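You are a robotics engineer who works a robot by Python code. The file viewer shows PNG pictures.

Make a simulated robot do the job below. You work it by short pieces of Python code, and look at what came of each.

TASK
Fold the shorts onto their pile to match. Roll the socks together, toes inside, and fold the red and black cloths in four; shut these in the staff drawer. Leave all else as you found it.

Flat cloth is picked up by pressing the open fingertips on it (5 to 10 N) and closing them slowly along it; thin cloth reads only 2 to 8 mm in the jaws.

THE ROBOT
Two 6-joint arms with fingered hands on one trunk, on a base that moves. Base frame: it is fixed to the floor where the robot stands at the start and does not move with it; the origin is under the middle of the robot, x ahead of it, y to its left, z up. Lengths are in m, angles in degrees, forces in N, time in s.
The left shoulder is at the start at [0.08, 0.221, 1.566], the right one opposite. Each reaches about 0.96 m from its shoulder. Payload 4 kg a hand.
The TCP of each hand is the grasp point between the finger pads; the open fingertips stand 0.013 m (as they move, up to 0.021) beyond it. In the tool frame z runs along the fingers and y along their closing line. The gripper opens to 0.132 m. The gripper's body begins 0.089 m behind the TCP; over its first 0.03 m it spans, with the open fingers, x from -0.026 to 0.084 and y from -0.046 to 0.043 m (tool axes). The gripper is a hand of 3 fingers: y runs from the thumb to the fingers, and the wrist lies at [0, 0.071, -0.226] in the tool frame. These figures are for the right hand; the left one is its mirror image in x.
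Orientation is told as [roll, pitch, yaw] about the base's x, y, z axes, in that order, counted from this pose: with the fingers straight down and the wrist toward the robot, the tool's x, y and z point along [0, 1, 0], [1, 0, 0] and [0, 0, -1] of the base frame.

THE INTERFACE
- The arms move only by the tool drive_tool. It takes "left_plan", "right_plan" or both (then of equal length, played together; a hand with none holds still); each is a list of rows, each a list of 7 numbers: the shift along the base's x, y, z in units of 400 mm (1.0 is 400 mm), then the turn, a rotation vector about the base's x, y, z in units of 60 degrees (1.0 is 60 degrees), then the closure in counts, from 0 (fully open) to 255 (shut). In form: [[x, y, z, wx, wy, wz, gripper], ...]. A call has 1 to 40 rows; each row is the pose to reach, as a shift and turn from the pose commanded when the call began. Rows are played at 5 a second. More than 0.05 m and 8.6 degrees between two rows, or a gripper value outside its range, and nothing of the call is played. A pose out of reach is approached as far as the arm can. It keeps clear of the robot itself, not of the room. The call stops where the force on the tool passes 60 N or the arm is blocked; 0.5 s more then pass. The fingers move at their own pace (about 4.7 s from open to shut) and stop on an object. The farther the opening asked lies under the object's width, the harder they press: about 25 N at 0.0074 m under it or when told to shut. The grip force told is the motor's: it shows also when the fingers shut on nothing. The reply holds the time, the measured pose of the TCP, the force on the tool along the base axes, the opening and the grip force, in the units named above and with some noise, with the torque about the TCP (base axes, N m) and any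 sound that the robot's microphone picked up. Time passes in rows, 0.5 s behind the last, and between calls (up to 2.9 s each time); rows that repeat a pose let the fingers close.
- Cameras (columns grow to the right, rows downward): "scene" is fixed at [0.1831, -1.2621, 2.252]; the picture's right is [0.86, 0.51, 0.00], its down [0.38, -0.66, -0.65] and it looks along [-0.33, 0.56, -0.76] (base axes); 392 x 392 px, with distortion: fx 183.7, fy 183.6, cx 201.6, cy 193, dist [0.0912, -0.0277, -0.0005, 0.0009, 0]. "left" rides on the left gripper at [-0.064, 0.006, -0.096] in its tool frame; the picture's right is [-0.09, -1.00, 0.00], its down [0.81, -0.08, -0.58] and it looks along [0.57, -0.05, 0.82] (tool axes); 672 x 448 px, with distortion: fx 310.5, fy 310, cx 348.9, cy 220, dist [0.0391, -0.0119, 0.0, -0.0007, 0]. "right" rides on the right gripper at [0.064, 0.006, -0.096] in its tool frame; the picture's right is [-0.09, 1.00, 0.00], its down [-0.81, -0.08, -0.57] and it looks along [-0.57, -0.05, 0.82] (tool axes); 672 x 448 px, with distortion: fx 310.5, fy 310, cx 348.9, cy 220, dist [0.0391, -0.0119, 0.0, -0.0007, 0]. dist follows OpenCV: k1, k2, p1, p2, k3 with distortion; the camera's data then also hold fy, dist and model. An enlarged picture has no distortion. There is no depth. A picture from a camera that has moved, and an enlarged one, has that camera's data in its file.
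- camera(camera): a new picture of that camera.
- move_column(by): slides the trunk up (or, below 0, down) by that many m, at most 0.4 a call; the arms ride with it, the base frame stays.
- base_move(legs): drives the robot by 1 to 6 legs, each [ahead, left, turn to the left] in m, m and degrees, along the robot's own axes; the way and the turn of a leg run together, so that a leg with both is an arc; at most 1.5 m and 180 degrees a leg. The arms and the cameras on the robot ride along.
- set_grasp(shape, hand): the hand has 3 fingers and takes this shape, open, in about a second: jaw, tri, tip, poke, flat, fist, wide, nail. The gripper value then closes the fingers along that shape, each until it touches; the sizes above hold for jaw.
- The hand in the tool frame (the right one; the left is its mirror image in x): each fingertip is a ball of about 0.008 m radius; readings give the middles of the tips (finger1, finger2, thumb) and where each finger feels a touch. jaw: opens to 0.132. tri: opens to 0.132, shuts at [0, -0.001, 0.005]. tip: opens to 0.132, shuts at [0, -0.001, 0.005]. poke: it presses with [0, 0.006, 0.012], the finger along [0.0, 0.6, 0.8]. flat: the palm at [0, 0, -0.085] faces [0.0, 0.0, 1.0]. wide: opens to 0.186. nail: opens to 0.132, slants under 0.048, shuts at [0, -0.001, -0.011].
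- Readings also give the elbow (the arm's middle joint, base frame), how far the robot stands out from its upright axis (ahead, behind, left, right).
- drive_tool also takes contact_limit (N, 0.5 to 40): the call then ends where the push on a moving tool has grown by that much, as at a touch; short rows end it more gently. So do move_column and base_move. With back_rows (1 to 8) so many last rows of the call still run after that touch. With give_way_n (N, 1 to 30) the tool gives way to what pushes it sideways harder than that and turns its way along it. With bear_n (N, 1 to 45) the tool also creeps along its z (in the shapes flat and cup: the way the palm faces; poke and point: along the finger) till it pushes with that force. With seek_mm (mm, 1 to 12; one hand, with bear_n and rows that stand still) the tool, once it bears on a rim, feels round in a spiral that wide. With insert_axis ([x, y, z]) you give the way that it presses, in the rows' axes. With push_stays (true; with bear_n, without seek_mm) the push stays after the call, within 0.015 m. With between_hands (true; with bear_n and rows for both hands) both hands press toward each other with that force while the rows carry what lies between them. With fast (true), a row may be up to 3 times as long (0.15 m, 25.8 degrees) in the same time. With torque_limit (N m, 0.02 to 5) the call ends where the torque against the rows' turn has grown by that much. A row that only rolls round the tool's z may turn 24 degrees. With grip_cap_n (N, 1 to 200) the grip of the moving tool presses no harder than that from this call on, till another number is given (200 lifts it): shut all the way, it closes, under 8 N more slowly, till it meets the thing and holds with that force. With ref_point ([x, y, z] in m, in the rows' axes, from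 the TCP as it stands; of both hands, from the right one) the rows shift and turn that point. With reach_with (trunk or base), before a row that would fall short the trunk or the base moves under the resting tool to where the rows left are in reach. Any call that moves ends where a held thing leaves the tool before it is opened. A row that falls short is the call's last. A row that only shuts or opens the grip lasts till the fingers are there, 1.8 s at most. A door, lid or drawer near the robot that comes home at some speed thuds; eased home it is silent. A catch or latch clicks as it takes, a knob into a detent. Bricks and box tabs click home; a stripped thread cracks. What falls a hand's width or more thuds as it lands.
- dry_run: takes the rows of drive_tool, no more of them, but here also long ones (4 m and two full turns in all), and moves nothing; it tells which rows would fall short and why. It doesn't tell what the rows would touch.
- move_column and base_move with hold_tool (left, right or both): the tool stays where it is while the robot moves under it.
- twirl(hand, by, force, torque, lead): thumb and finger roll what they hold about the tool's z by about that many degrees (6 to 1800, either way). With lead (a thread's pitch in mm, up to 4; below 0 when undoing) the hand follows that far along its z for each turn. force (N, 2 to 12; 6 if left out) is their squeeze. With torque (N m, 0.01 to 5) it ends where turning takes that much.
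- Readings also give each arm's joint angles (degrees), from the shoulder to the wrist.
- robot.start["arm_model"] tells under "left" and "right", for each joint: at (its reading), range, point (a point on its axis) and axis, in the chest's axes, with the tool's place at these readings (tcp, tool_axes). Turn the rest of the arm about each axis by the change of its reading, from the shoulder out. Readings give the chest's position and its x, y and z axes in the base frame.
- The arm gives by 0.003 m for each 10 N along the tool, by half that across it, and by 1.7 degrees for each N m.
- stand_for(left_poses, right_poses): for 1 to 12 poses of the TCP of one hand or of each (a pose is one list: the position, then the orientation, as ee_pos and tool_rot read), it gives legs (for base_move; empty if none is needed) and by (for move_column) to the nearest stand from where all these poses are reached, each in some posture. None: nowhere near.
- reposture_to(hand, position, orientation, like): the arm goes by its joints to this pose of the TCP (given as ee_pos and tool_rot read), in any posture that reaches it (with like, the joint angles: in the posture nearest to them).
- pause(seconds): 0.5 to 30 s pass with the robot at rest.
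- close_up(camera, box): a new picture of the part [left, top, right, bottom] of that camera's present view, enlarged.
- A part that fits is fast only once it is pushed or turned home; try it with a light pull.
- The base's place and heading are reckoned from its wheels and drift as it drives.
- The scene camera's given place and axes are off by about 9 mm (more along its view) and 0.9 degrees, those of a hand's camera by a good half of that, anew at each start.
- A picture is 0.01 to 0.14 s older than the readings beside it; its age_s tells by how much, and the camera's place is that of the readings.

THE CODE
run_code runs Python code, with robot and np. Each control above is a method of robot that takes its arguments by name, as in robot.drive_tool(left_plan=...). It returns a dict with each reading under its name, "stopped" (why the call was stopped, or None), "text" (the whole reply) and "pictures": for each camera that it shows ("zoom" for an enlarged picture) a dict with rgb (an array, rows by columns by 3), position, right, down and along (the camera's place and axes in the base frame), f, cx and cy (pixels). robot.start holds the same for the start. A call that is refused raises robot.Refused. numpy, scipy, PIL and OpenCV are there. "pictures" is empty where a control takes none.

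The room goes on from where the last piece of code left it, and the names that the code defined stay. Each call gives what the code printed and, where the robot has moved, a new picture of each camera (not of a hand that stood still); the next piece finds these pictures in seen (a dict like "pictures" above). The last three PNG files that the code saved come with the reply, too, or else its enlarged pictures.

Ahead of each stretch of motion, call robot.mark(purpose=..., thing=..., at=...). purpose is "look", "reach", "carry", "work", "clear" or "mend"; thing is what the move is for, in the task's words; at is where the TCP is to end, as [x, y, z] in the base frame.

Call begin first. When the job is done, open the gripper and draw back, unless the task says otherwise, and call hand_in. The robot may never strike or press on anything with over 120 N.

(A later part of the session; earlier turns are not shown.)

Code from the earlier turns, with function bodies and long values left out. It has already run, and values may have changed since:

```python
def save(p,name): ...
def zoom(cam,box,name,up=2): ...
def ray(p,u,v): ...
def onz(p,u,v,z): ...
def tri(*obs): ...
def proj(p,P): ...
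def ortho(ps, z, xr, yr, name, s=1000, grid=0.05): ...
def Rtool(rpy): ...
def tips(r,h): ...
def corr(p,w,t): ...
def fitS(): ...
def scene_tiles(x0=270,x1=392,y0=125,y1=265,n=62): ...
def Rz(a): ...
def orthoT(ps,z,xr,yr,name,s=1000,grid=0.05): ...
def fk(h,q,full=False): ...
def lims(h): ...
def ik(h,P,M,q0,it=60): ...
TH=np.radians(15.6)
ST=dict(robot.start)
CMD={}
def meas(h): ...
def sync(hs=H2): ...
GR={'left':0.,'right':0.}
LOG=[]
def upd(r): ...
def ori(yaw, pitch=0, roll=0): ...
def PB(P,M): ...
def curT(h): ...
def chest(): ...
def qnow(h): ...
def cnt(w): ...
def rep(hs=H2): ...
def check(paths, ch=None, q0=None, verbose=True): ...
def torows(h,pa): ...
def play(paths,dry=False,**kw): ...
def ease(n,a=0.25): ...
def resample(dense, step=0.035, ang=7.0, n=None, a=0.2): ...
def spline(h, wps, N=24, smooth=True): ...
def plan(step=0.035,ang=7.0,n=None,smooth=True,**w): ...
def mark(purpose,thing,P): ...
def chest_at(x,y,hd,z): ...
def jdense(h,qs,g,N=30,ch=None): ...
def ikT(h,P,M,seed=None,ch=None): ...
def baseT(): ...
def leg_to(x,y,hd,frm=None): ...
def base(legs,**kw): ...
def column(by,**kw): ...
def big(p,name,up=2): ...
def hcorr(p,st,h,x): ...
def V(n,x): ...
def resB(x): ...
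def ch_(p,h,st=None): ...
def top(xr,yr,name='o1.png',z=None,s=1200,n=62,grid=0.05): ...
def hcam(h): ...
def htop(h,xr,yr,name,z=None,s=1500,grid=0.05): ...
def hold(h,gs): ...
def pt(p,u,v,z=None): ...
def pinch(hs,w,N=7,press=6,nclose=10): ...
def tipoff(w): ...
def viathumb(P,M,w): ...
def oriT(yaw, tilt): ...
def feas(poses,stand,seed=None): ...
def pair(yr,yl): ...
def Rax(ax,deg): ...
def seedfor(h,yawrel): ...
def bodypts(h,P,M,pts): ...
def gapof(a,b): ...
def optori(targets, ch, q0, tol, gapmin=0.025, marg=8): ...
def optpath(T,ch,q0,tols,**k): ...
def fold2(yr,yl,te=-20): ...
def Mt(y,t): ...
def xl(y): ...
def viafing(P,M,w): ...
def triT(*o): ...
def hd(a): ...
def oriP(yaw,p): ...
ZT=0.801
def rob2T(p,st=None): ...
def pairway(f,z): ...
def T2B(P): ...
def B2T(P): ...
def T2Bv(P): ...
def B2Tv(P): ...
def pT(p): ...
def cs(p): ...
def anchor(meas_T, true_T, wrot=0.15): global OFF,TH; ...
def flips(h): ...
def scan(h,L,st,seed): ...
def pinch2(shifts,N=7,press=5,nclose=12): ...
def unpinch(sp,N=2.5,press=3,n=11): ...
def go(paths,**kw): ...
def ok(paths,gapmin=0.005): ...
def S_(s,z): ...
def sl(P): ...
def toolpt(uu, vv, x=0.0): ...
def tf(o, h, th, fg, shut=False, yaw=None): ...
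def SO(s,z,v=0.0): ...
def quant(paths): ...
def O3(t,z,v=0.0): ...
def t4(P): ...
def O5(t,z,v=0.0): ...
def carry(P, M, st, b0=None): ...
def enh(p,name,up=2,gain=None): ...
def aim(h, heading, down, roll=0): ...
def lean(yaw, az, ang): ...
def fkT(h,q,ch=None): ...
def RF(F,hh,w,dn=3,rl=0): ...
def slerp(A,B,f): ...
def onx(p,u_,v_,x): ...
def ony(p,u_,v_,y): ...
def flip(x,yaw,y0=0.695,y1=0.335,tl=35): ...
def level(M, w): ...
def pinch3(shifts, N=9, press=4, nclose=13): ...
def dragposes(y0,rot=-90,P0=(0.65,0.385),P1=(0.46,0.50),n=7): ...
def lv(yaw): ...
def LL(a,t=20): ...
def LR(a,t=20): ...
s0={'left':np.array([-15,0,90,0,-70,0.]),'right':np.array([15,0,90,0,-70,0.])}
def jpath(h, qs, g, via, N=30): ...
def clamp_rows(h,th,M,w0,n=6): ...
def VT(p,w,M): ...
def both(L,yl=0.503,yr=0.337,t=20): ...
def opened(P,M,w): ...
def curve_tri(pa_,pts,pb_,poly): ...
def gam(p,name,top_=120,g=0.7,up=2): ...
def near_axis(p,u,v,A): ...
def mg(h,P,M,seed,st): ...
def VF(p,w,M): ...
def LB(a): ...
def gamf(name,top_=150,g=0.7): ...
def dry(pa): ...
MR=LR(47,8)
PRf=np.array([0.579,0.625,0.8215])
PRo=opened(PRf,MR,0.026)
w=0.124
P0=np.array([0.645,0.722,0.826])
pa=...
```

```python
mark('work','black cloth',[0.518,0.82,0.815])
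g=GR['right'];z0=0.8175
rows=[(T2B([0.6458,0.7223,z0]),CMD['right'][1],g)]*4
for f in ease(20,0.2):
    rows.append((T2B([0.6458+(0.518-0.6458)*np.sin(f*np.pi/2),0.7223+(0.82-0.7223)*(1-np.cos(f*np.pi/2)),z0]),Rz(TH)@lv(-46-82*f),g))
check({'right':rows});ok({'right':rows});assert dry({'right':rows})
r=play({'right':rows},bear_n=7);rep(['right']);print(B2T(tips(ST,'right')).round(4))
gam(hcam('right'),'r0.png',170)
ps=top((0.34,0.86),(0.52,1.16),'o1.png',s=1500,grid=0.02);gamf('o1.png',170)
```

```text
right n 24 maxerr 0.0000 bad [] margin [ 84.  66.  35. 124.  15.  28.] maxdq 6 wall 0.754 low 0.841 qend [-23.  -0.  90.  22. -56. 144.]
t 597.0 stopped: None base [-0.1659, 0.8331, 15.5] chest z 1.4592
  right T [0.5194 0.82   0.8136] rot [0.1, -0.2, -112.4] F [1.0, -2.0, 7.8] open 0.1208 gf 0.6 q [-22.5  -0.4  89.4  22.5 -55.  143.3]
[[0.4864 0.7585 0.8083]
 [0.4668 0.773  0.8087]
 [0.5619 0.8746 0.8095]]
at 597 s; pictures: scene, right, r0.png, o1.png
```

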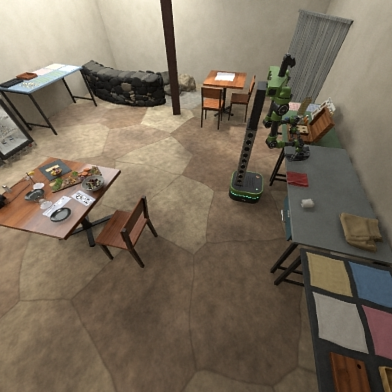

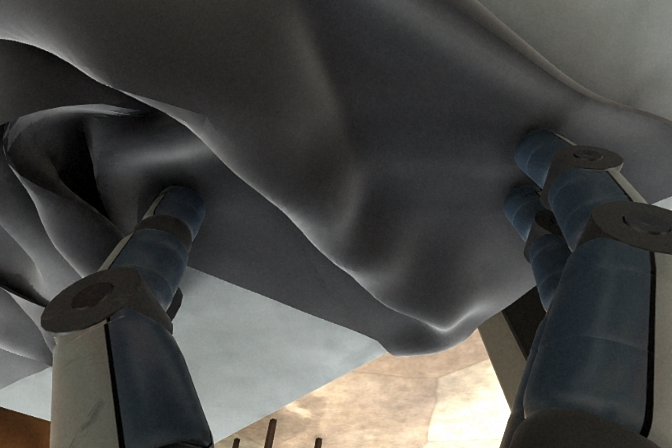

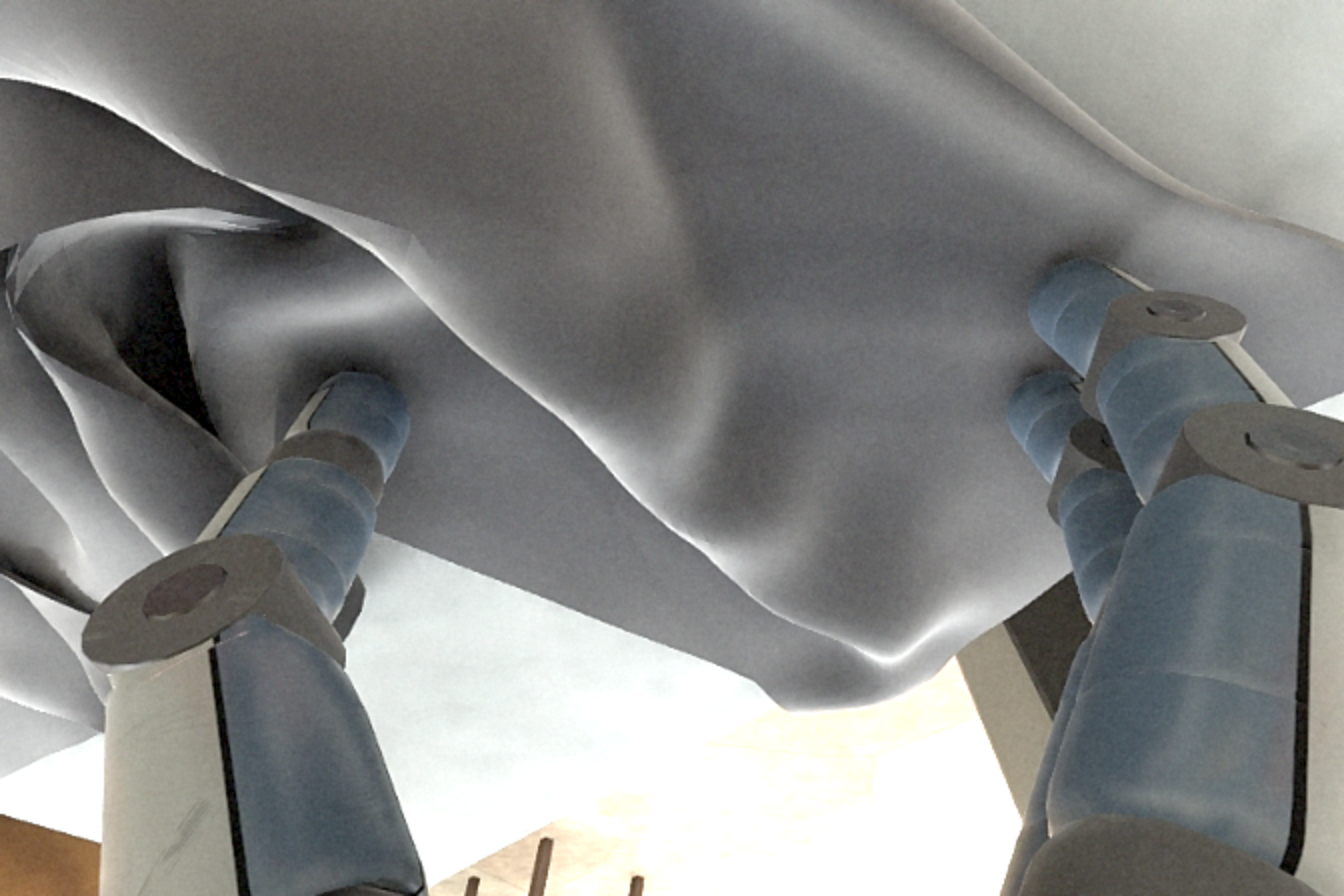

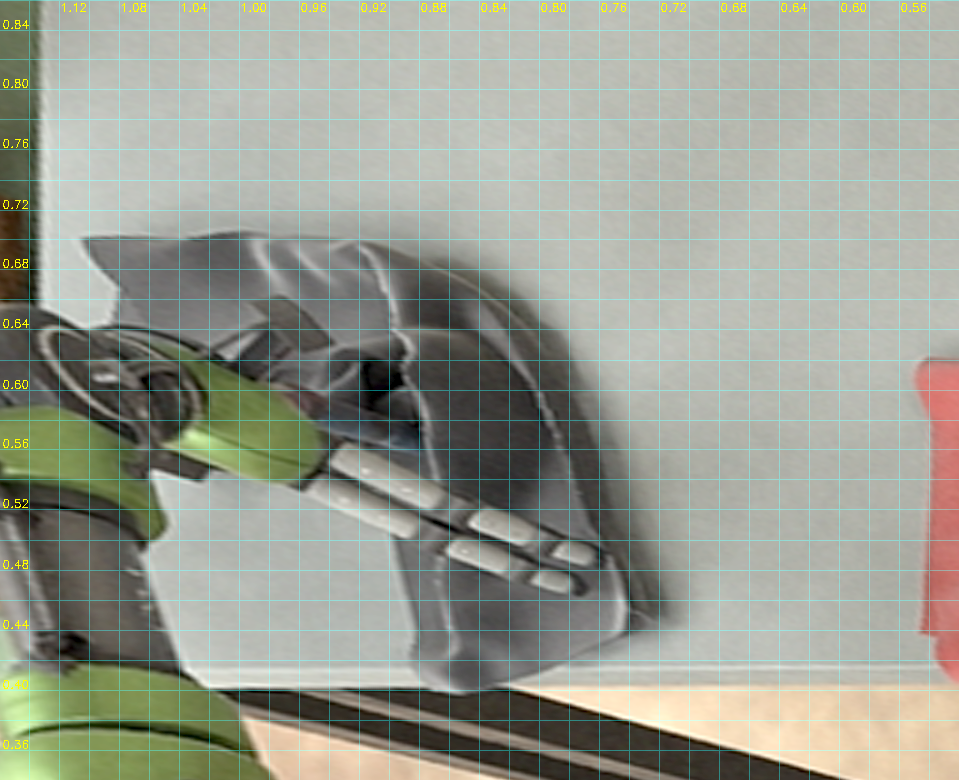

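```python
mark('work','black cloth',[0.501,0.82,0.815])
P,Mb=CMD['right'];g=GR['right']
rows=[(P+T2Bv([-0.018*f,0,0]),Mb,g) for f in ease(4,0.25)]
r=play({'right':rows},bear_n=7);rep(['right'])
z2=zoom('right',[330,250,540,390],'z2.png',2);gam(z2,'z2.png',150)
z=zoom('scene',[278,148,302,172],'z1.png',2);gam(z,'z1.png',150)
CMD['right']=meas('right')
mark('clear','black cloth',[0.50,0.79,0.885])
pa=quant(plan(right=[([0.501,0.82,0.838],None,None),([0.50,0.79,0.89],lean(-100,0,10),cnt(0.09))],step=0.02,ang=7))
check(pa);go(pa)
```

```text
t 598.3 stopped: None base [-0.1658, 0.8331, 15.5] chest z 1.4593
  right T [0.5026 0.8211 0.8136] rot [0.2, -0.3, -112.5] F [3.1, 0.8, 7.6] open 0.121 gf 0.5 q [-23.8  -2.7  91.9  21.3 -54.8 145. ]
right n 7 maxerr 0.0000 bad [] margin [ 83.  59.  40. 130.  41.  26.] maxdq 7 wall 0.568 low 0.847 qend [-17.  -7. 107.  34. -74. 112.]
at 601 s; pictures: scene, right, z2.png, z1.png
```

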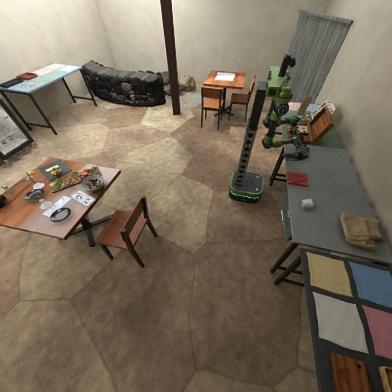

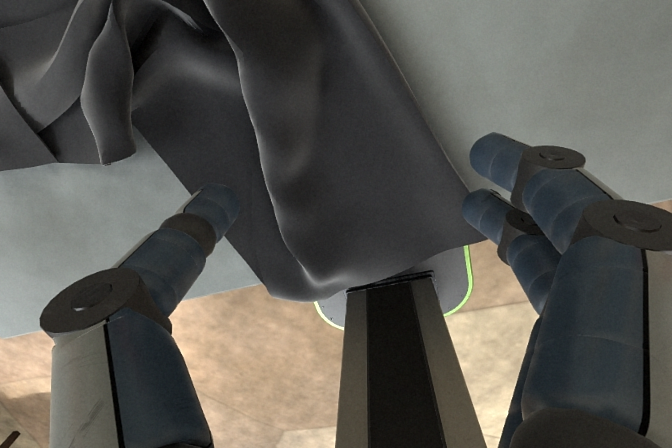

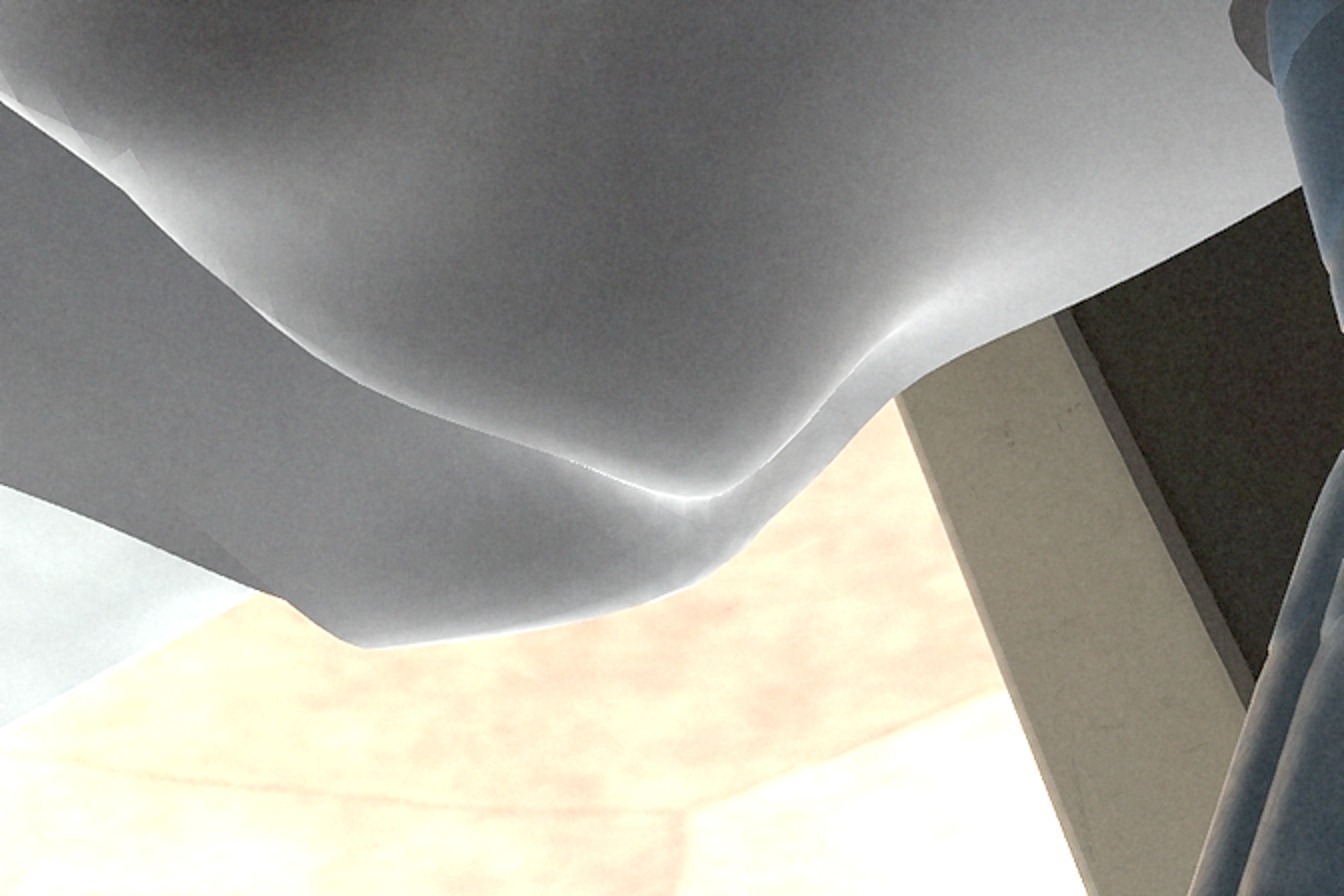

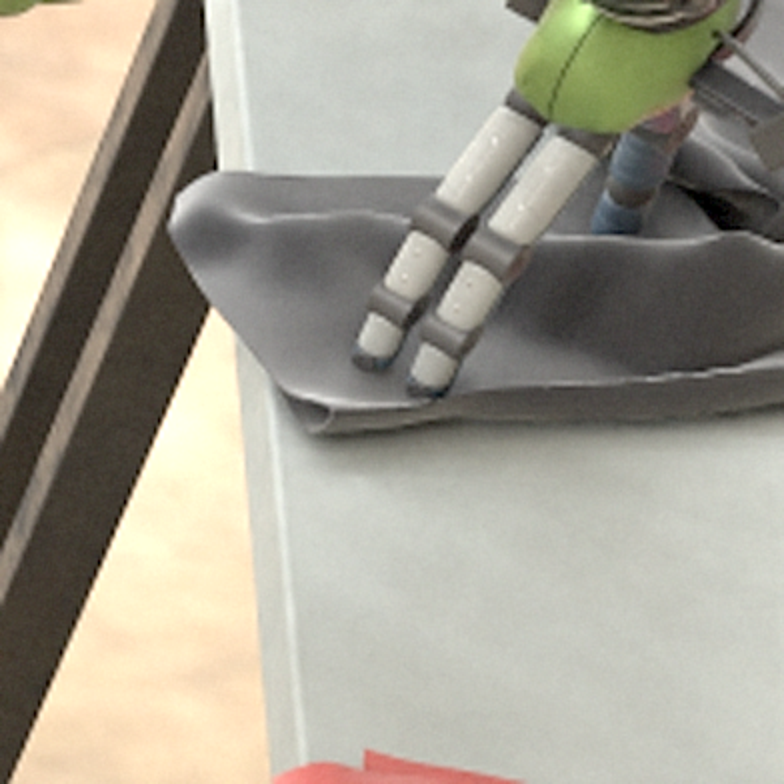

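```python
import inspect
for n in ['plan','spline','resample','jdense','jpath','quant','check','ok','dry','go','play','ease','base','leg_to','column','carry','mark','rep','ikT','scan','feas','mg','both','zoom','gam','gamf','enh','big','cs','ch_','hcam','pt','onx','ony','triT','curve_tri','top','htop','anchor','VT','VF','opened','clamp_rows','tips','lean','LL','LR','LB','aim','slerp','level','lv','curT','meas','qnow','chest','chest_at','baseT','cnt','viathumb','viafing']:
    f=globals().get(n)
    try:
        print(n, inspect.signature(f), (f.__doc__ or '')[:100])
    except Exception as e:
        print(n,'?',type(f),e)
print(s0)
print(baseT(), curT('left'), curT('right'), GR)
print(qnow('left'),qnow('right'))
```

```text
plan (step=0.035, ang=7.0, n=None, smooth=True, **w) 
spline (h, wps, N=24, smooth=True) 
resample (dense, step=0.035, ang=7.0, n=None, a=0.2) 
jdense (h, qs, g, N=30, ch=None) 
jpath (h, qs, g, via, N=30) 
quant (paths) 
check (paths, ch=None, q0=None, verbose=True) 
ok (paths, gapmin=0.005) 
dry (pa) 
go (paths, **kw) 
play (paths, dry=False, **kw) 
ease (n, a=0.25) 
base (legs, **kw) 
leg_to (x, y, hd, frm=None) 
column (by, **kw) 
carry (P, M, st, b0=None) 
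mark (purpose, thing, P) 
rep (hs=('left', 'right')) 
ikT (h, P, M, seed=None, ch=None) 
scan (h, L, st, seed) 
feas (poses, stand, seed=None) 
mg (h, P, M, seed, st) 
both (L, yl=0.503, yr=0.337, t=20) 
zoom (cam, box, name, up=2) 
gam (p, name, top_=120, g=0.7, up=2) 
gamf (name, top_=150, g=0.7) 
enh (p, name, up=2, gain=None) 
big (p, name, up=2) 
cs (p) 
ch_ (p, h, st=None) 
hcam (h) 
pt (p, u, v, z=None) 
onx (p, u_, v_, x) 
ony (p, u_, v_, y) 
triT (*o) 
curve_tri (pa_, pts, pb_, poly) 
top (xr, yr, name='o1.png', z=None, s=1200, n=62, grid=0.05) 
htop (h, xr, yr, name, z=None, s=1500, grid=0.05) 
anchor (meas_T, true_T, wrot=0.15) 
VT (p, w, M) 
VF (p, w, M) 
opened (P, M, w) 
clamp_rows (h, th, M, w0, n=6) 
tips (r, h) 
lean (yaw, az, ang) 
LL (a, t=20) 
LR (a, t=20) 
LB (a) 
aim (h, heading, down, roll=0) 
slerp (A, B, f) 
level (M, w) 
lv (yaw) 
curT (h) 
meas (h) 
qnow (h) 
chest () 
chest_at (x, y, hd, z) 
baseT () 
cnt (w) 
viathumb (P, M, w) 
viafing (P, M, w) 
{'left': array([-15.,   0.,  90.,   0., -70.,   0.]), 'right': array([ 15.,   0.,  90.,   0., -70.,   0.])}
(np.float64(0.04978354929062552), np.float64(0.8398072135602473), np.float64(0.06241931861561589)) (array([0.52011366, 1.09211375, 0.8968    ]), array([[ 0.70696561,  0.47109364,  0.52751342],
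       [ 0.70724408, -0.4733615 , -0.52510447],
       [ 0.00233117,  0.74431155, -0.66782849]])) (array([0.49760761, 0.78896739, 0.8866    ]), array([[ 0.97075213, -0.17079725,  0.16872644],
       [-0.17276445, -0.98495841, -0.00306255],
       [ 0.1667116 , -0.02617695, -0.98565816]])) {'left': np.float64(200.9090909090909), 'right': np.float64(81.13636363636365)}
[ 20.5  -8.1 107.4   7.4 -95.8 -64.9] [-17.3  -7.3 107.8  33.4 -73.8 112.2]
at 601 s; pictures: none, as the robot has not moved
```

```python
import dis
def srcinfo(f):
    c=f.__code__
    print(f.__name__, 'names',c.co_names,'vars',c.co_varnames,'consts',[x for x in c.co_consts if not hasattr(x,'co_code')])
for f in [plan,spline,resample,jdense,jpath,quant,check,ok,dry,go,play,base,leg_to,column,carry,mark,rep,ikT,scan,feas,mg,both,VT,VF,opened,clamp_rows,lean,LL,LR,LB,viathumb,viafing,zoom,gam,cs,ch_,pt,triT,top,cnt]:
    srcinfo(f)
z=zoom('scene',[270,110,350,190],'a.png'); gam(z,'a.png',up=1)
```

```text
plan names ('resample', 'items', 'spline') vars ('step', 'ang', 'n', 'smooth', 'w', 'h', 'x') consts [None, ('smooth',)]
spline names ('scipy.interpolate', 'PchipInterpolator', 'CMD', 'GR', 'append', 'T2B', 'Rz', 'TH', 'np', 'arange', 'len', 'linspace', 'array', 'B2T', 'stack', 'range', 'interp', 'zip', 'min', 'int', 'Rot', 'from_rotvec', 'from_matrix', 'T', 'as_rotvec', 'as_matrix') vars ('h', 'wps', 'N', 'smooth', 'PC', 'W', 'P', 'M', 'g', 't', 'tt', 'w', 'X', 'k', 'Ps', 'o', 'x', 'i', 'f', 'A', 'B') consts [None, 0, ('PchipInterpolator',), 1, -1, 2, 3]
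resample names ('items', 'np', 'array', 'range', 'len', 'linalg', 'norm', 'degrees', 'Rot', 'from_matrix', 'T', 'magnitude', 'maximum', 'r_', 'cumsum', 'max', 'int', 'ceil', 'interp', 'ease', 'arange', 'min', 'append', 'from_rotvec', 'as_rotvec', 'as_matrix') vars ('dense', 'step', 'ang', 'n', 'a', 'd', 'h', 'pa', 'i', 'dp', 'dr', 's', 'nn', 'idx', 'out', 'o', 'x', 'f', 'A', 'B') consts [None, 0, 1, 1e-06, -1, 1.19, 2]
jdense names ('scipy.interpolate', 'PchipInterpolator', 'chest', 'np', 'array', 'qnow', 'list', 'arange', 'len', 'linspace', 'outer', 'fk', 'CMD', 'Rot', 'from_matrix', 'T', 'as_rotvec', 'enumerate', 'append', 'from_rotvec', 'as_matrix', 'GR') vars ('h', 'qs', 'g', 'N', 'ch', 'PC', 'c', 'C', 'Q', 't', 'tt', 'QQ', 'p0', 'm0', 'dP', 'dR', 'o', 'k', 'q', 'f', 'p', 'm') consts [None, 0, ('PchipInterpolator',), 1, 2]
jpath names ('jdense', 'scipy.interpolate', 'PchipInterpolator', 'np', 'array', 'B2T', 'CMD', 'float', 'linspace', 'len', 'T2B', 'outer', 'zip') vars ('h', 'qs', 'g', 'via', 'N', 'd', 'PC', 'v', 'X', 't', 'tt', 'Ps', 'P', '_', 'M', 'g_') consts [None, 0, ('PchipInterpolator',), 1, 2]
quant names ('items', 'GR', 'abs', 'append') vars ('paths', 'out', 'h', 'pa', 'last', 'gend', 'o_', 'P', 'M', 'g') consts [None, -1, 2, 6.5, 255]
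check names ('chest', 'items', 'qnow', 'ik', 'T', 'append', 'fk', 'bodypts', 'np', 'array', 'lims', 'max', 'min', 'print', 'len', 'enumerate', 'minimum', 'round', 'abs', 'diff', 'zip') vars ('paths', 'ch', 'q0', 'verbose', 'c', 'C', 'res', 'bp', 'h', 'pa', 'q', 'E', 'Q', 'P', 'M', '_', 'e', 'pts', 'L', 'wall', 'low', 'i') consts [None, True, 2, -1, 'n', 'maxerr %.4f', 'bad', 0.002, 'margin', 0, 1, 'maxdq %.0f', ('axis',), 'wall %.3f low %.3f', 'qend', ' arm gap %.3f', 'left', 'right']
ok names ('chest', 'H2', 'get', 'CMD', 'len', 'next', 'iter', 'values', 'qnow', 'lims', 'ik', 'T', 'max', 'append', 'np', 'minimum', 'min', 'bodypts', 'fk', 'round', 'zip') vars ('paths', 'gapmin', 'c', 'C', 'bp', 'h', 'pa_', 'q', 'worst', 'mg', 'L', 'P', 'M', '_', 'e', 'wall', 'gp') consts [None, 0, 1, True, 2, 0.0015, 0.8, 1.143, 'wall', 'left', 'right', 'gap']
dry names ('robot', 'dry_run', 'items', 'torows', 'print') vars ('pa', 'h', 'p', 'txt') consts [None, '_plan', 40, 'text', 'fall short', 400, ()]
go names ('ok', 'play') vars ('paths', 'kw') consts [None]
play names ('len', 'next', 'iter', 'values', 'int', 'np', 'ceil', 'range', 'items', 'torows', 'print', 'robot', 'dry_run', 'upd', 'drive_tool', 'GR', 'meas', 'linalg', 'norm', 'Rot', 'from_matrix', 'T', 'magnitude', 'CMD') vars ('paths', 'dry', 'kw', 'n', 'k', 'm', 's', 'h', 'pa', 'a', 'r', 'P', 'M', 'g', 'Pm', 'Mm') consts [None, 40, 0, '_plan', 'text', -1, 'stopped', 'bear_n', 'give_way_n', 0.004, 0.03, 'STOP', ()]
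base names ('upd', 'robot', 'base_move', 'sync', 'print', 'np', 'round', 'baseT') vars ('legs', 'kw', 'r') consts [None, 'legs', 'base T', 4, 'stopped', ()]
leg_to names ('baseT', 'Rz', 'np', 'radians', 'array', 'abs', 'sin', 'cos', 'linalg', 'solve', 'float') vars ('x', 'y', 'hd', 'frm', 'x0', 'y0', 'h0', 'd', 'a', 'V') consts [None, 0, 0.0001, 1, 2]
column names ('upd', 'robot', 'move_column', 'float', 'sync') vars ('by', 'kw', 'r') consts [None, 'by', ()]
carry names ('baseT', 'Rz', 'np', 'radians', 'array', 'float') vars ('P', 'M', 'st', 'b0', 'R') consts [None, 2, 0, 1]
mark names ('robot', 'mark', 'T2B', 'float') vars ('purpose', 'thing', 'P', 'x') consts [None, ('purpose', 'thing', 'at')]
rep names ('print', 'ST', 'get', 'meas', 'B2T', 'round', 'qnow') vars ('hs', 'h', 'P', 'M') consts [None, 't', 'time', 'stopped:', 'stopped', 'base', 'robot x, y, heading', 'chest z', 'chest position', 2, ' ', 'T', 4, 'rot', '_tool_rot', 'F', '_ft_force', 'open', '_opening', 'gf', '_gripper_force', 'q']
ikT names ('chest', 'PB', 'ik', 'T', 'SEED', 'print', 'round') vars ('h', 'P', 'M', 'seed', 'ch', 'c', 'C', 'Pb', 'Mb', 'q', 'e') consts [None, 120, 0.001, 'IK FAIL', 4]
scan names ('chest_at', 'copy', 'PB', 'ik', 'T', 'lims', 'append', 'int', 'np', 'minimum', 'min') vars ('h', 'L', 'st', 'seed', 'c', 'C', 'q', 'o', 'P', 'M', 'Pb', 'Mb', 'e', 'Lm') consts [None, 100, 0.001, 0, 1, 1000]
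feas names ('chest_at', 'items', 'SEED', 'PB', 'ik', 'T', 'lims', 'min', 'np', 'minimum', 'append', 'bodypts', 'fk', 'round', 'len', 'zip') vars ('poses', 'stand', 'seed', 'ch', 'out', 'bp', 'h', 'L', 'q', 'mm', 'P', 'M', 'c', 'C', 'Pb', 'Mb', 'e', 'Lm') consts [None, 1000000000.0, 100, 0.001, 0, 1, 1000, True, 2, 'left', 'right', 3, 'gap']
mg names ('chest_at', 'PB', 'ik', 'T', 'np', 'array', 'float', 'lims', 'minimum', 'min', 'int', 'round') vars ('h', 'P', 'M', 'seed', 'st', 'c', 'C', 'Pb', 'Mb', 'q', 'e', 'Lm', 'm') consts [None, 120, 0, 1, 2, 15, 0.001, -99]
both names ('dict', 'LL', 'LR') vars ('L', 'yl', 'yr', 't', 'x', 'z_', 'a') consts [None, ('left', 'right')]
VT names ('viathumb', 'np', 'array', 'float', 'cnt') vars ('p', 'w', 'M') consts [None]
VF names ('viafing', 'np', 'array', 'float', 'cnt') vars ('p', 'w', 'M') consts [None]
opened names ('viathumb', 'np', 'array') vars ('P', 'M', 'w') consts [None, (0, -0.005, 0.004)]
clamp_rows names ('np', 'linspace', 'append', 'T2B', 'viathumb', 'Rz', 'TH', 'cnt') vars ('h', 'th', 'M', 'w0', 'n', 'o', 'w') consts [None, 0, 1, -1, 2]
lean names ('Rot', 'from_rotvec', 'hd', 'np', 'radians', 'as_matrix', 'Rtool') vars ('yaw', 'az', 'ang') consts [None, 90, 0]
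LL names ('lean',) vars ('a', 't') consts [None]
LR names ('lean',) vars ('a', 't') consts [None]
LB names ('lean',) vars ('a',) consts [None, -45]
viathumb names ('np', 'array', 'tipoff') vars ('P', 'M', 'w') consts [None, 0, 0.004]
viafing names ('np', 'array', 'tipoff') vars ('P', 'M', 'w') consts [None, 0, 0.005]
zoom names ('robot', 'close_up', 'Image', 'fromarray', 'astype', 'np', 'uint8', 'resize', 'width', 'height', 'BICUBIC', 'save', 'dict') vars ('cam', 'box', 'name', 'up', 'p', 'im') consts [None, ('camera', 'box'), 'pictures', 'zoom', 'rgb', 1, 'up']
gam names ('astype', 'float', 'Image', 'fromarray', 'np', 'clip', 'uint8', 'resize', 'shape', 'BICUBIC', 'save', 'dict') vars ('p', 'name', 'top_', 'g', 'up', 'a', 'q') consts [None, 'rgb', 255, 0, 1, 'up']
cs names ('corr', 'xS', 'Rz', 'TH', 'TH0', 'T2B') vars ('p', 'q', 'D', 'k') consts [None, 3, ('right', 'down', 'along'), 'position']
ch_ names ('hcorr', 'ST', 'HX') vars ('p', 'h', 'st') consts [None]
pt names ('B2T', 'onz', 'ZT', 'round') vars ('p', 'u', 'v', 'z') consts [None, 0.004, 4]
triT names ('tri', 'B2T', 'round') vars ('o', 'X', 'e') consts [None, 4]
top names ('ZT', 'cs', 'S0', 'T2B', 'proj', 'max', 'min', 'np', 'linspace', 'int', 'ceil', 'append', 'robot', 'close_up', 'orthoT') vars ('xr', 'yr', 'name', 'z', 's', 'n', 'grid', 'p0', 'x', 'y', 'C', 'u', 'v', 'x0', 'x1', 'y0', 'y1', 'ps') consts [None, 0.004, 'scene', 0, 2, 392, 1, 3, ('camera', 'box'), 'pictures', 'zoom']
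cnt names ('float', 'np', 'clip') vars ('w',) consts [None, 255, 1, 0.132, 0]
at 601 s; pictures: a.png
```

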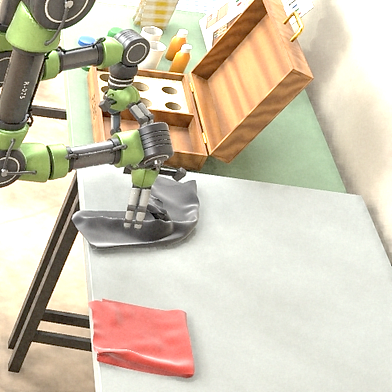

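```python
z1=zoom('scene',[280,140,326,186],'a.png'); z1=gam(z1,'a.png',top_=150,up=2)
top((0.33,0.78),(0.62,1.16),'b.png')
gamf('b.png')
ph=robot.camera(camera='right')['pictures']['right']; gam(ph,'c.png',top_=200,up=1)
```

```text
at 601 s; pictures: a.png, b.png, c.png
```

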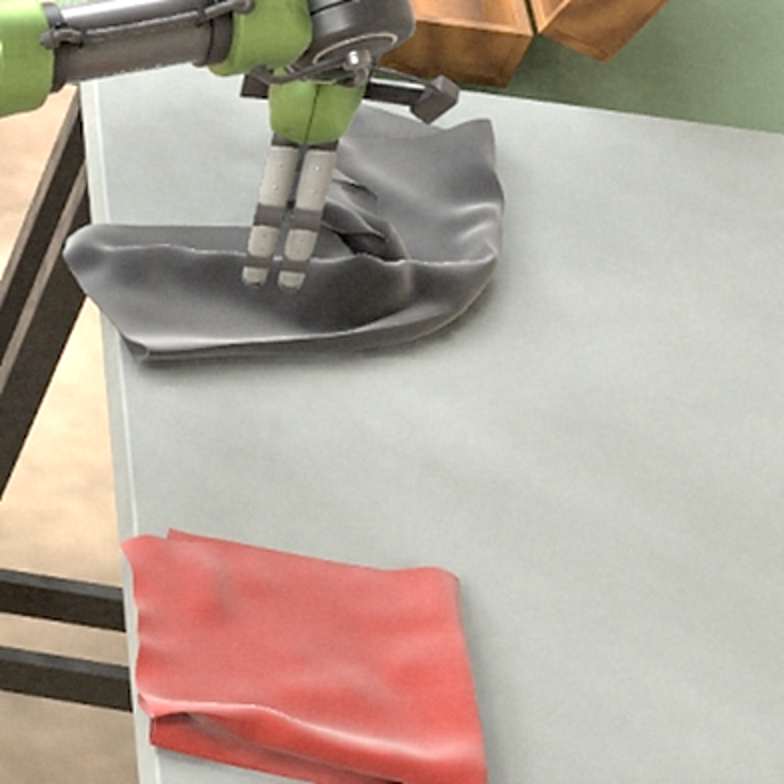

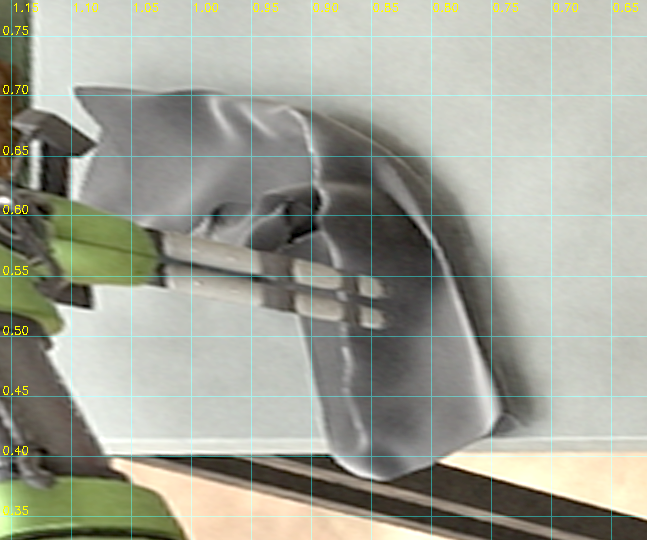

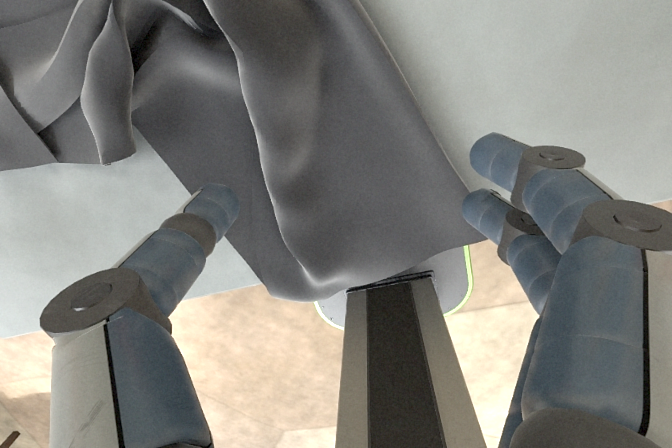

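```python
np.set_printoptions(precision=3,suppress=True,linewidth=160)
for k,v in list(globals().items()):
    if isinstance(v,np.ndarray) and v.shape==(3,3) and abs(np.linalg.det(v)-1)<1e-3:
        print(k,'y',v[:,1],'z',v[:,2])
for a in (45,60,75,90):
    print(a,LL(a)[:,1],LL(a)[:,2],LR(a)[:,1],LR(a)[:,2])
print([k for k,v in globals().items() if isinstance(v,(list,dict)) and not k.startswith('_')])
import dis
dis.dis(LL); dis.dis(both); dis.dis(clamp_rows)
```

```text
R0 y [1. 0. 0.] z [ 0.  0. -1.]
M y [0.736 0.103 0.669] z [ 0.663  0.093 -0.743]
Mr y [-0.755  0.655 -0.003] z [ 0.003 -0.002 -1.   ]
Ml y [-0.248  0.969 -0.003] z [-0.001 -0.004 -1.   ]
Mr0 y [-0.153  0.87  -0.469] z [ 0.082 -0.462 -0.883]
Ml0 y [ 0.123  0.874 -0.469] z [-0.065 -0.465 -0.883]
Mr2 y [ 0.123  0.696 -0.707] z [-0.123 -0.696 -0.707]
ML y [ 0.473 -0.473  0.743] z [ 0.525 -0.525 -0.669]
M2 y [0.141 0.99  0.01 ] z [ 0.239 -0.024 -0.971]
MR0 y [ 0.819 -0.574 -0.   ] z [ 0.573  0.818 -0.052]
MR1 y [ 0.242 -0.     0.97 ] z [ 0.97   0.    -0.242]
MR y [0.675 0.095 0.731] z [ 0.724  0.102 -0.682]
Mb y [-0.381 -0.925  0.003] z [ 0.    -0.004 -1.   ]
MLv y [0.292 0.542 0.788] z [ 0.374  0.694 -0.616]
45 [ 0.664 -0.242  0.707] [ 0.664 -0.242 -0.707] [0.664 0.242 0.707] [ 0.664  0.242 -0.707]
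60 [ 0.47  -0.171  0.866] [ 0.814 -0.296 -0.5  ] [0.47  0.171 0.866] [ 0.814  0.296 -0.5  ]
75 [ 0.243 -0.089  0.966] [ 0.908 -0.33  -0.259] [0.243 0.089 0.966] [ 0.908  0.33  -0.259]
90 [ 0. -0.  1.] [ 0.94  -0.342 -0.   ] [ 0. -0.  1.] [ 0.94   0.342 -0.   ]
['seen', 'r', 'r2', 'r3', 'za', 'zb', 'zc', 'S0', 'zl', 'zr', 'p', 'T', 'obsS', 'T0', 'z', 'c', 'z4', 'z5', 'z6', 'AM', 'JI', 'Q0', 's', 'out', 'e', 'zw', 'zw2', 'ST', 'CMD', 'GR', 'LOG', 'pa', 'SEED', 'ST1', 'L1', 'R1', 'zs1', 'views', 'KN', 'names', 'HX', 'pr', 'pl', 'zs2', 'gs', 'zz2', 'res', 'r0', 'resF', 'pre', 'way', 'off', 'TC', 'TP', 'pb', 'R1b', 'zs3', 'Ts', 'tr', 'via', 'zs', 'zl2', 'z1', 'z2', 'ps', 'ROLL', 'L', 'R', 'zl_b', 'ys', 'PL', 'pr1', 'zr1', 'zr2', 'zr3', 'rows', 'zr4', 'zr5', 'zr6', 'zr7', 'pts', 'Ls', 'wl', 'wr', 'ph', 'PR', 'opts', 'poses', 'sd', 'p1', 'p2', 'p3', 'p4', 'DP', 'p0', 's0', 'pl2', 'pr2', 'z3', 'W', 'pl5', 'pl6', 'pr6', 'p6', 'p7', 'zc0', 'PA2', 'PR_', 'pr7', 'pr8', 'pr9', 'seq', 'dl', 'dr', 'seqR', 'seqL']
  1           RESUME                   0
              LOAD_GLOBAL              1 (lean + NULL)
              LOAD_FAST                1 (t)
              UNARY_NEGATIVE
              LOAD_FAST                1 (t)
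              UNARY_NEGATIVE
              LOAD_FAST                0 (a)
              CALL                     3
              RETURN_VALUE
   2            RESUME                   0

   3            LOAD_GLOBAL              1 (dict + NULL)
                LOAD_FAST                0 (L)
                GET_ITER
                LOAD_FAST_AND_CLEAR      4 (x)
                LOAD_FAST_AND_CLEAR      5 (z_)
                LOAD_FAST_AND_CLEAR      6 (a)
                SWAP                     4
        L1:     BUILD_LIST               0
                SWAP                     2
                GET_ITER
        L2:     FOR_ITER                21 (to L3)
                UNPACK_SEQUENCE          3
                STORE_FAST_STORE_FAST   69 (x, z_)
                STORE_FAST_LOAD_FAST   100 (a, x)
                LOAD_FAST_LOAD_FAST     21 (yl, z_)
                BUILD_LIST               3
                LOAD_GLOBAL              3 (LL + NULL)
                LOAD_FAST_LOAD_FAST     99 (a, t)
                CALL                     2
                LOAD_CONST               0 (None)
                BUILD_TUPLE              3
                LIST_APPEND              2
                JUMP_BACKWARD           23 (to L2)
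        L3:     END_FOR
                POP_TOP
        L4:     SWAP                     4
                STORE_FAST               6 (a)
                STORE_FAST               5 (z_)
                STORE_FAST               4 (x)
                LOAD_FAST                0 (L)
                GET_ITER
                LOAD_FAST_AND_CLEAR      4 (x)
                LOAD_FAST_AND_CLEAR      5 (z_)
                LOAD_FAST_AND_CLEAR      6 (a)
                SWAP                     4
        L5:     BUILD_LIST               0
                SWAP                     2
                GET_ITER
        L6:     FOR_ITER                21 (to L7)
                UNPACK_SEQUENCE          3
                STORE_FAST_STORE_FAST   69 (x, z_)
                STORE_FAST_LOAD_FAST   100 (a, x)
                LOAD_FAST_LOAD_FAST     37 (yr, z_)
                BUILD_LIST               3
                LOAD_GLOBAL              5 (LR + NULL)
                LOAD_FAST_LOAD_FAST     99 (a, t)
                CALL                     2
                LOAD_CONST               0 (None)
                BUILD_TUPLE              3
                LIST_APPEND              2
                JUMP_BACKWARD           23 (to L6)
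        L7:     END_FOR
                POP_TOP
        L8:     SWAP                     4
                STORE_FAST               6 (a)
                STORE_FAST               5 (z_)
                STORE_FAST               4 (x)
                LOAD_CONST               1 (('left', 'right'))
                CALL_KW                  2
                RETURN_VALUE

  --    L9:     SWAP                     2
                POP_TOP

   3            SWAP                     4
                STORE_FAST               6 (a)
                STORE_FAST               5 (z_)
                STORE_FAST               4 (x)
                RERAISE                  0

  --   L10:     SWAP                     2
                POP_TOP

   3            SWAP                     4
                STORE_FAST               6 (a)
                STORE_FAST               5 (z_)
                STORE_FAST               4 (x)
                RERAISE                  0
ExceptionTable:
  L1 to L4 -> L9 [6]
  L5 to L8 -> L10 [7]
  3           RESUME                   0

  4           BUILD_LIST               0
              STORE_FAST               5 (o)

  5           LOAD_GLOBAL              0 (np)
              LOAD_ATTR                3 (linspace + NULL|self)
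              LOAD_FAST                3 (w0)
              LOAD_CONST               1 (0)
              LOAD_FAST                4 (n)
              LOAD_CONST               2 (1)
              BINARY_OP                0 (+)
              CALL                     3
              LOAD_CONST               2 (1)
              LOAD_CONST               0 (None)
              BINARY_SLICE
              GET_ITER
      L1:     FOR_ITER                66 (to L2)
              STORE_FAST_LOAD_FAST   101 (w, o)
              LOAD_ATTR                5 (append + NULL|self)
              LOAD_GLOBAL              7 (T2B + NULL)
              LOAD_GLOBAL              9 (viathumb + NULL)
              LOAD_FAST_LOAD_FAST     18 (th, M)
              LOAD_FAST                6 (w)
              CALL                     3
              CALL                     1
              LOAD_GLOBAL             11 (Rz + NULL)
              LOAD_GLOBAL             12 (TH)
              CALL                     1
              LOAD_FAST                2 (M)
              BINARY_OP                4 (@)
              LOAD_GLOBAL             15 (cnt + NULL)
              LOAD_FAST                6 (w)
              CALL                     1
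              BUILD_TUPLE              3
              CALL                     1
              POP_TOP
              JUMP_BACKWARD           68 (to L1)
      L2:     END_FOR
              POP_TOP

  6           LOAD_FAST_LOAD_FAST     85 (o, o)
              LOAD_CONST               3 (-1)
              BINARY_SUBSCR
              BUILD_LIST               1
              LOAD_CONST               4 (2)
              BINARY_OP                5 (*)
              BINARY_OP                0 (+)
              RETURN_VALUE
at 601 s; pictures: none, as the robot has not moved
```

```python
def brief(v,d=0):
    try:
        if isinstance(v,dict): return {k:brief(x) for k,x in list(v.items())[:4]}
        if isinstance(v,(list,tuple)):
            if len(v)>8: return [brief(x) for x in (v[0],v[len(v)//2],v[-1])]+['n%d'%len(v)]
            return [brief(x) for x in v]
        if isinstance(v,np.ndarray):
            if v.shape==(3,3): return ('z',tuple(np.round(v[:,2],2).tolist()))
            if v.size>12: return v.shape
            return np.round(v,3).tolist()
        return round(float(v),3)
    except Exception as e: return str(type(v))
for k in ['LOG','L','R','PL','PR','Ls','wl','wr','opts','poses','sd','W','PA2','PR_','seq','dl','dr','seqR','seqL','pre','way','DP','pa']:
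    print(k,brief(globals()[k]) if k!='LOG' else len(LOG))
print(brief(LOG[-1]))
for w in (0.132,0.06,0.03,0): print(w,tipoff(w))
print(ZT,TH)
```

```text
LOG 178
L [[[0.352, 0.548, 0.87], ('z', (0.92, -0.33, -0.21)), "<class 'NoneType'>"], [[0.385, 0.53, 1.03], ('z', (0.92, -0.33, -0.21)), "<class 'NoneType'>"], [[0.39, 0.508, 1.17], ('z', (0.93, -0.34, -0.12)), "<class 'NoneType'>"], [[0.385, 0.503, 1.22], ('z', (0.94, -0.34, -0.09)), "<class 'NoneType'>"]]
R [[[0.398, 0.39, 0.87], ('z', (0.92, 0.33, -0.22)), "<class 'NoneType'>"], [[0.392, 0.365, 1.03], ('z', (0.92, 0.33, -0.21)), "<class 'NoneType'>"], [[0.39, 0.342, 1.17], ('z', (0.93, 0.34, -0.12)), "<class 'NoneType'>"], [[0.385, 0.337, 1.22], ('z', (0.94, 0.34, -0.09)), "<class 'NoneType'>"]]
PL [[[0.39, 0.565, 0.785], ('z', (0.93, -0.34, -0.17))], [[0.335, 0.565, 0.805], ('z', (0.91, -0.33, -0.26))], [[0.335, 0.565, 0.805], ('z', (0.91, -0.33, -0.26))], [[0.385, 0.53, 1.02], ('z', (0.92, -0.33, -0.21))], [[0.385, 0.5, 1.23], ('z', (0.94, -0.34, -0.09))], [[0.42, 0.48, 1.13], ('z', (0.92, -0.33, -0.21))], [[0.66, 0.48, 0.96], ('z', (0.81, -0.3, -0.5))], [[0.405, 0.48, 0.815], ('z', (0.81, -0.3, -0.5))]]
PR [[[0.3, 0.39, 0.8], ('z', (0.85, 0.31, -0.42))], [[0.35, 0.4, 0.8], ('z', (0.85, 0.31, -0.42))], [[0.4, 0.415, 0.803], ('z', (0.85, 0.31, -0.42))], [[0.385, 0.37, 1.02], ('z', (0.92, 0.33, -0.21))], [[0.385, 0.34, 1.23], ('z', (0.94, 0.34, -0.09))], [[0.42, 0.32, 1.13], ('z', (0.92, 0.33, -0.21))], [[0.66, 0.32, 0.96], ('z', (0.81, 0.3, -0.5))], [[0.405, 0.32, 0.815], ('z', (0.81, 0.3, -0.5))]]
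Ls [[[0.625, 0.61, 1.34], ('z', (0.7, -0.7, -0.09))], [[0.64, 0.645, 1.32], ('z', (0.87, -0.32, -0.37))], [[0.645, 0.68, 1.285], ('z', (0.71, -0.12, -0.69))], [[0.64, 0.7, 1.25], ('z', (0.42, 0.0, -0.91))]]
wl [[[0.689, 0.701, 0.978], ('z', (0.45, 0.0, -0.89)), 255.0], [[0.642, 0.701, 0.93], ('z', (0.54, 0.0, -0.84)), 255.0], [[0.617, 0.7, 0.88], ('z', (0.61, 0.0, -0.79)), 255.0], [[0.603, 0.7, 0.828], ('z', (0.67, 0.0, -0.74)), 255.0]]
wr [[[0.662, 0.348, 0.978], ('z', (0.74, 0.0, -0.67)), 255.0], [[0.605, 0.345, 0.93], ('z', (0.73, 0.0, -0.69)), 255.0], [[0.573, 0.344, 0.88], ('z', (0.71, 0.0, -0.7)), 255.0], [[0.556, 0.342, 0.828], ('z', (0.69, 0.0, -0.72)), 255.0]]
opts {'A': [{'left': [[[0.58, 0.695, 0.87], ('z', (0.0, 0.0, -1.0))], [[0.58, 0.695, 0.812], ('z', (0.0, 0.0, -1.0))], [[0.58, 0.645, 0.92], ('z', (0.0, 0.0, -1.0))], [[0.58, 0.515, 0.98], ('z', (0.0, 0.24, -0.97))], [[0.58, 0.385, 0.92], ('z', (0.0, 0.47, -0.88))], [[0.58, 0.335, 0.825], ('z', (0.0, 0.57, -0.82))]], 'right': [[[0.725, 0.695, 0.87], ('z', (0.0, 0.0, -1.0))], [[0.725, 0.695, 0.812], ('z', (0.0, 0.0, -1.0))], [[0.725, 0.645, 0.92], ('z', (0.0, 0.0, -1.0))], [[0.725, 0.515, 0.98], ('z', (0.0, 0.24, -0.97))], [[0.725, 0.385, 0.92], ('z', (0.0, 0.47, -0.88))], [[0.725, 0.335, 0.825], ('z', (0.0, 0.57, -0.82))]]}, [15.0, 30.0, 45.0]], 'B': [{'left': [[[0.725, 0.695, 0.87], ('z', (0.0, 0.0, -1.0))], [[0.725, 0.695, 0.812], ('z', (0.0, 0.0, -1.0))], [[0.725, 0.645, 0.92], ('z', (0.0, 0.0, -1.0))], [[0.725, 0.515, 0.98], ('z', (0.0, 0.24, -0.97))], [[0.725, 0.385, 0.92], ('z', (0.0, 0.47, -0.88))], [[0.725, 0.335, 0.825], ('z', (0.0, 0.57, -0.82))]], 'right': [[[0.58, 0.695, 0.87], ('z', (0.0, 0.0, -1.0))], [[0.58, 0.695, 0.812], ('z', (0.0, 0.0, -1.0))], [[0.58, 0.645, 0.92], ('z', (0.0, 0.0, -1.0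))], [[0.58, 0.515, 0.98], ('z', (0.0, 0.24, -0.97))], [[0.58, 0.385, 0.92], ('z', (0.0, 0.47, -0.88))], [[0.58, 0.335, 0.825], ('z', (0.0, 0.57, -0.82))]]}, [0.0, -15.0, -30.0, -45.0]]}
poses {'left': [[[0.725, 0.695, 0.87], ('z', (0.0, 0.0, -1.0))], [[0.725, 0.695, 0.812], ('z', (0.0, 0.0, -1.0))], [[0.725, 0.645, 0.92], ('z', (0.0, 0.0, -1.0))], [[0.725, 0.515, 0.98], ('z', (0.0, 0.24, -0.97))], [[0.725, 0.385, 0.92], ('z', (0.0, 0.47, -0.88))], [[0.725, 0.335, 0.825], ('z', (0.0, 0.57, -0.82))]], 'right': [[[0.58, 0.695, 0.87], ('z', (0.0, 0.0, -1.0))], [[0.58, 0.695, 0.812], ('z', (0.0, 0.0, -1.0))], [[0.58, 0.645, 0.92], ('z', (0.0, 0.0, -1.0))], [[0.58, 0.515, 0.98], ('z', (0.0, 0.24, -0.97))], [[0.58, 0.385, 0.92], ('z', (0.0, 0.47, -0.88))], [[0.58, 0.335, 0.825], ('z', (0.0, 0.57, -0.82))]]}
sd {'left': [0.0, 10.0, 80.0, 35.0, -70.0, 114.75], 'right': [0.0, 10.0, 80.0, -35.0, -70.0, -153.0]}
W {'left': [[[0.66, 0.506, 0.955], ('z', (0.84, -0.3, -0.45)), "<class 'NoneType'>"], [[0.585, 0.51, 0.94], ('z', (0.84, -0.3, -0.45)), "<class 'NoneType'>"], [[0.505, 0.513, 0.893], ('z', (0.84, -0.3, -0.45)), "<class 'NoneType'>"], [[0.458, 0.515, 0.832], ('z', (0.84, -0.3, -0.45)), "<class 'NoneType'>"]], 'right': [[[0.648, 0.341, 0.955], ('z', (0.84, 0.3, -0.45)), "<class 'NoneType'>"], [[0.572, 0.345, 0.942], ('z', (0.84, 0.3, -0.45)), "<class 'NoneType'>"], [[0.492, 0.348, 0.895], ('z', (0.84, 0.3, -0.45)), "<class 'NoneType'>"], [[0.444, 0.35, 0.832], ('z', (0.84, 0.3, -0.45)), "<class 'NoneType'>"]]}
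PA2 [0.68, 0.94, 1.355]
PR_ [0.555, 0.71, 1.03]
seq [[0.45, 1.17, 85.0], [0.365, 1.125, 88.0], [0.355, 1.055, 85.0], [0.45, 1.035, 78.0], [0.6, 1.005, 68.0], [0.74, 0.955, 60.0]]
dl [[[0.344, 1.068, 1.372], ('z', (0.28, -0.9, 0.34)), 255.0], [[0.297, 1.162, 1.342], ('z', (0.76, -0.65, 0.1)), 255.0], [[0.267, 1.181, 1.21], ('z', (0.87, -0.49, -0.09)), 255.0], 'n97']
dr [[[0.34, 1.004, 0.934], ('z', (-0.0, 0.88, -0.47)), 255.0], [[0.37, 0.847, 1.061], ('z', (0.65, 0.67, -0.34)), 255.0], [[0.382, 0.765, 1.21], ('z', (0.81, 0.58, -0.09)), 255.0], 'n97']
seqR [[0.547, 1.17, 81.0, 6.0], [0.543, 1.122, 78.0, 0.0], [0.595, 1.08, 73.0, 3.0], [0.67, 1.02, 66.0, 9.0], [0.745, 0.957, 60.0, 15.0]]
seqL [[0.547, 1.15, 80.0], [0.548, 1.095, 78.0], [0.593, 1.058, 73.0], [0.662, 1.005, 66.0], [0.736, 0.945, 60.0]]
pre [{'right': [('z', (0.0, -0.0, -1.0)), [-69.436, 15.844, 107.295, -39.991, -106.026, -122.98], [-0.0, -0.0, -0.0], 9.0], 'left': [('z', (0.04, -0.03, -1.0)), [31.823, -1.479, 129.045, 40.969, -107.129, 124.738], [-2.0, -2.0, 5.0], 8.0], 'gap': 0.052}]
way [[0.575, 1.228, 22.0, 72.0], [0.535, 1.198, 20.0, 68.0], [0.555, 1.178, 20.0, 67.0], [0.6, 1.152, 20.0, 65.0], [0.675, 1.08, 20.0, 58.0], [0.75, 1.003, 20.0, 50.0]]
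DP [[[0.648, 0.425, 0.817], ('z', (0.0, -0.01, -1.0))], [[0.608, 0.428, 0.817], ('z', (0.0, -0.01, -1.0))], [[0.572, 0.438, 0.817], ('z', (0.0, -0.01, -1.0))], [[0.54, 0.453, 0.817], ('z', (0.0, -0.01, -1.0))], [[0.515, 0.472, 0.817], ('z', (-0.0, -0.01, -1.0))], [[0.5, 0.495, 0.817], ('z', (-0.0, -0.01, -1.0))], [[0.495, 0.52, 0.817], ('z', (-0.0, -0.01, -1.0))]]
pa {'right': [[[0.275, 0.935, 0.824], ('z', (0.0, -0.01, -1.0)), 15.455], [[0.274, 0.934, 0.84], ('z', (0.01, -0.01, -1.0)), 15.455], [[0.275, 0.931, 0.848], ('z', (0.05, -0.0, -1.0)), 31.993], [[0.276, 0.926, 0.858], ('z', (0.08, 0.01, -1.0)), 45.625], [[0.278, 0.919, 0.869], ('z', (0.12, 0.02, -0.99)), 59.257], [[0.28, 0.91, 0.882], ('z', (0.15, 0.04, -0.99)), 72.877], [[0.281, 0.905, 0.89], ('z', (0.17, 0.05, -0.98)), 81.136]]}
{'stopped': "<class 'NoneType'>", 'text': "<class 'str'>", 'time': 600.9, 'left_ee_pos': [0.22, 1.202, 0.897]}
0.132 0.07450000000000001
0.06 0.0385
0.03 0.0235
0 0.0085
0.801 0.2694366114324272
at 601 s; pictures: none, as the robot has not moved
```

```python
Lq=[(0.40,0.795,80),(0.34,0.81,76),(0.385,1.02,78),(0.385,1.30,86),(0.385,1.2,82),(0.55,1.12,72),(0.72,0.98,62),(0.68,0.88,60),(0.43,0.825,62)]
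for t in (22,28):
  for st in [(-0.17,0.80,0,1.46),(-0.17,0.80,0,1.52),(-0.15,0.80,0,1.50),(-0.13,0.80,0,1.46),(-0.20,0.80,0,1.5)]:
    b=both(Lq,0.868,0.733,t)
    print(t,st,scan('left',b['left'],st,s0['left']),scan('right',b['right'],st,s0['right']))
print(feas(both(Lq,0.868,0.733,25),(-0.17,0.80,0,1.46),s0))
```

```text
Traceback (most recent call last):
  File "code296", line 5, in <module>
    print(t,st,scan('left',b['left'],st,s0['left']),scan('right',b['right'],st,s0['right']))
               ~~~~^^^^^^^^^^^^^^^^^^^^^^^^^^^^^^^^
  File "code82", line 9, in scan
    for P,M in L:
        ^^^
ValueError: too many values to unpack (expected 2)
at 601 s; pictures: none, as the robot has not moved
```

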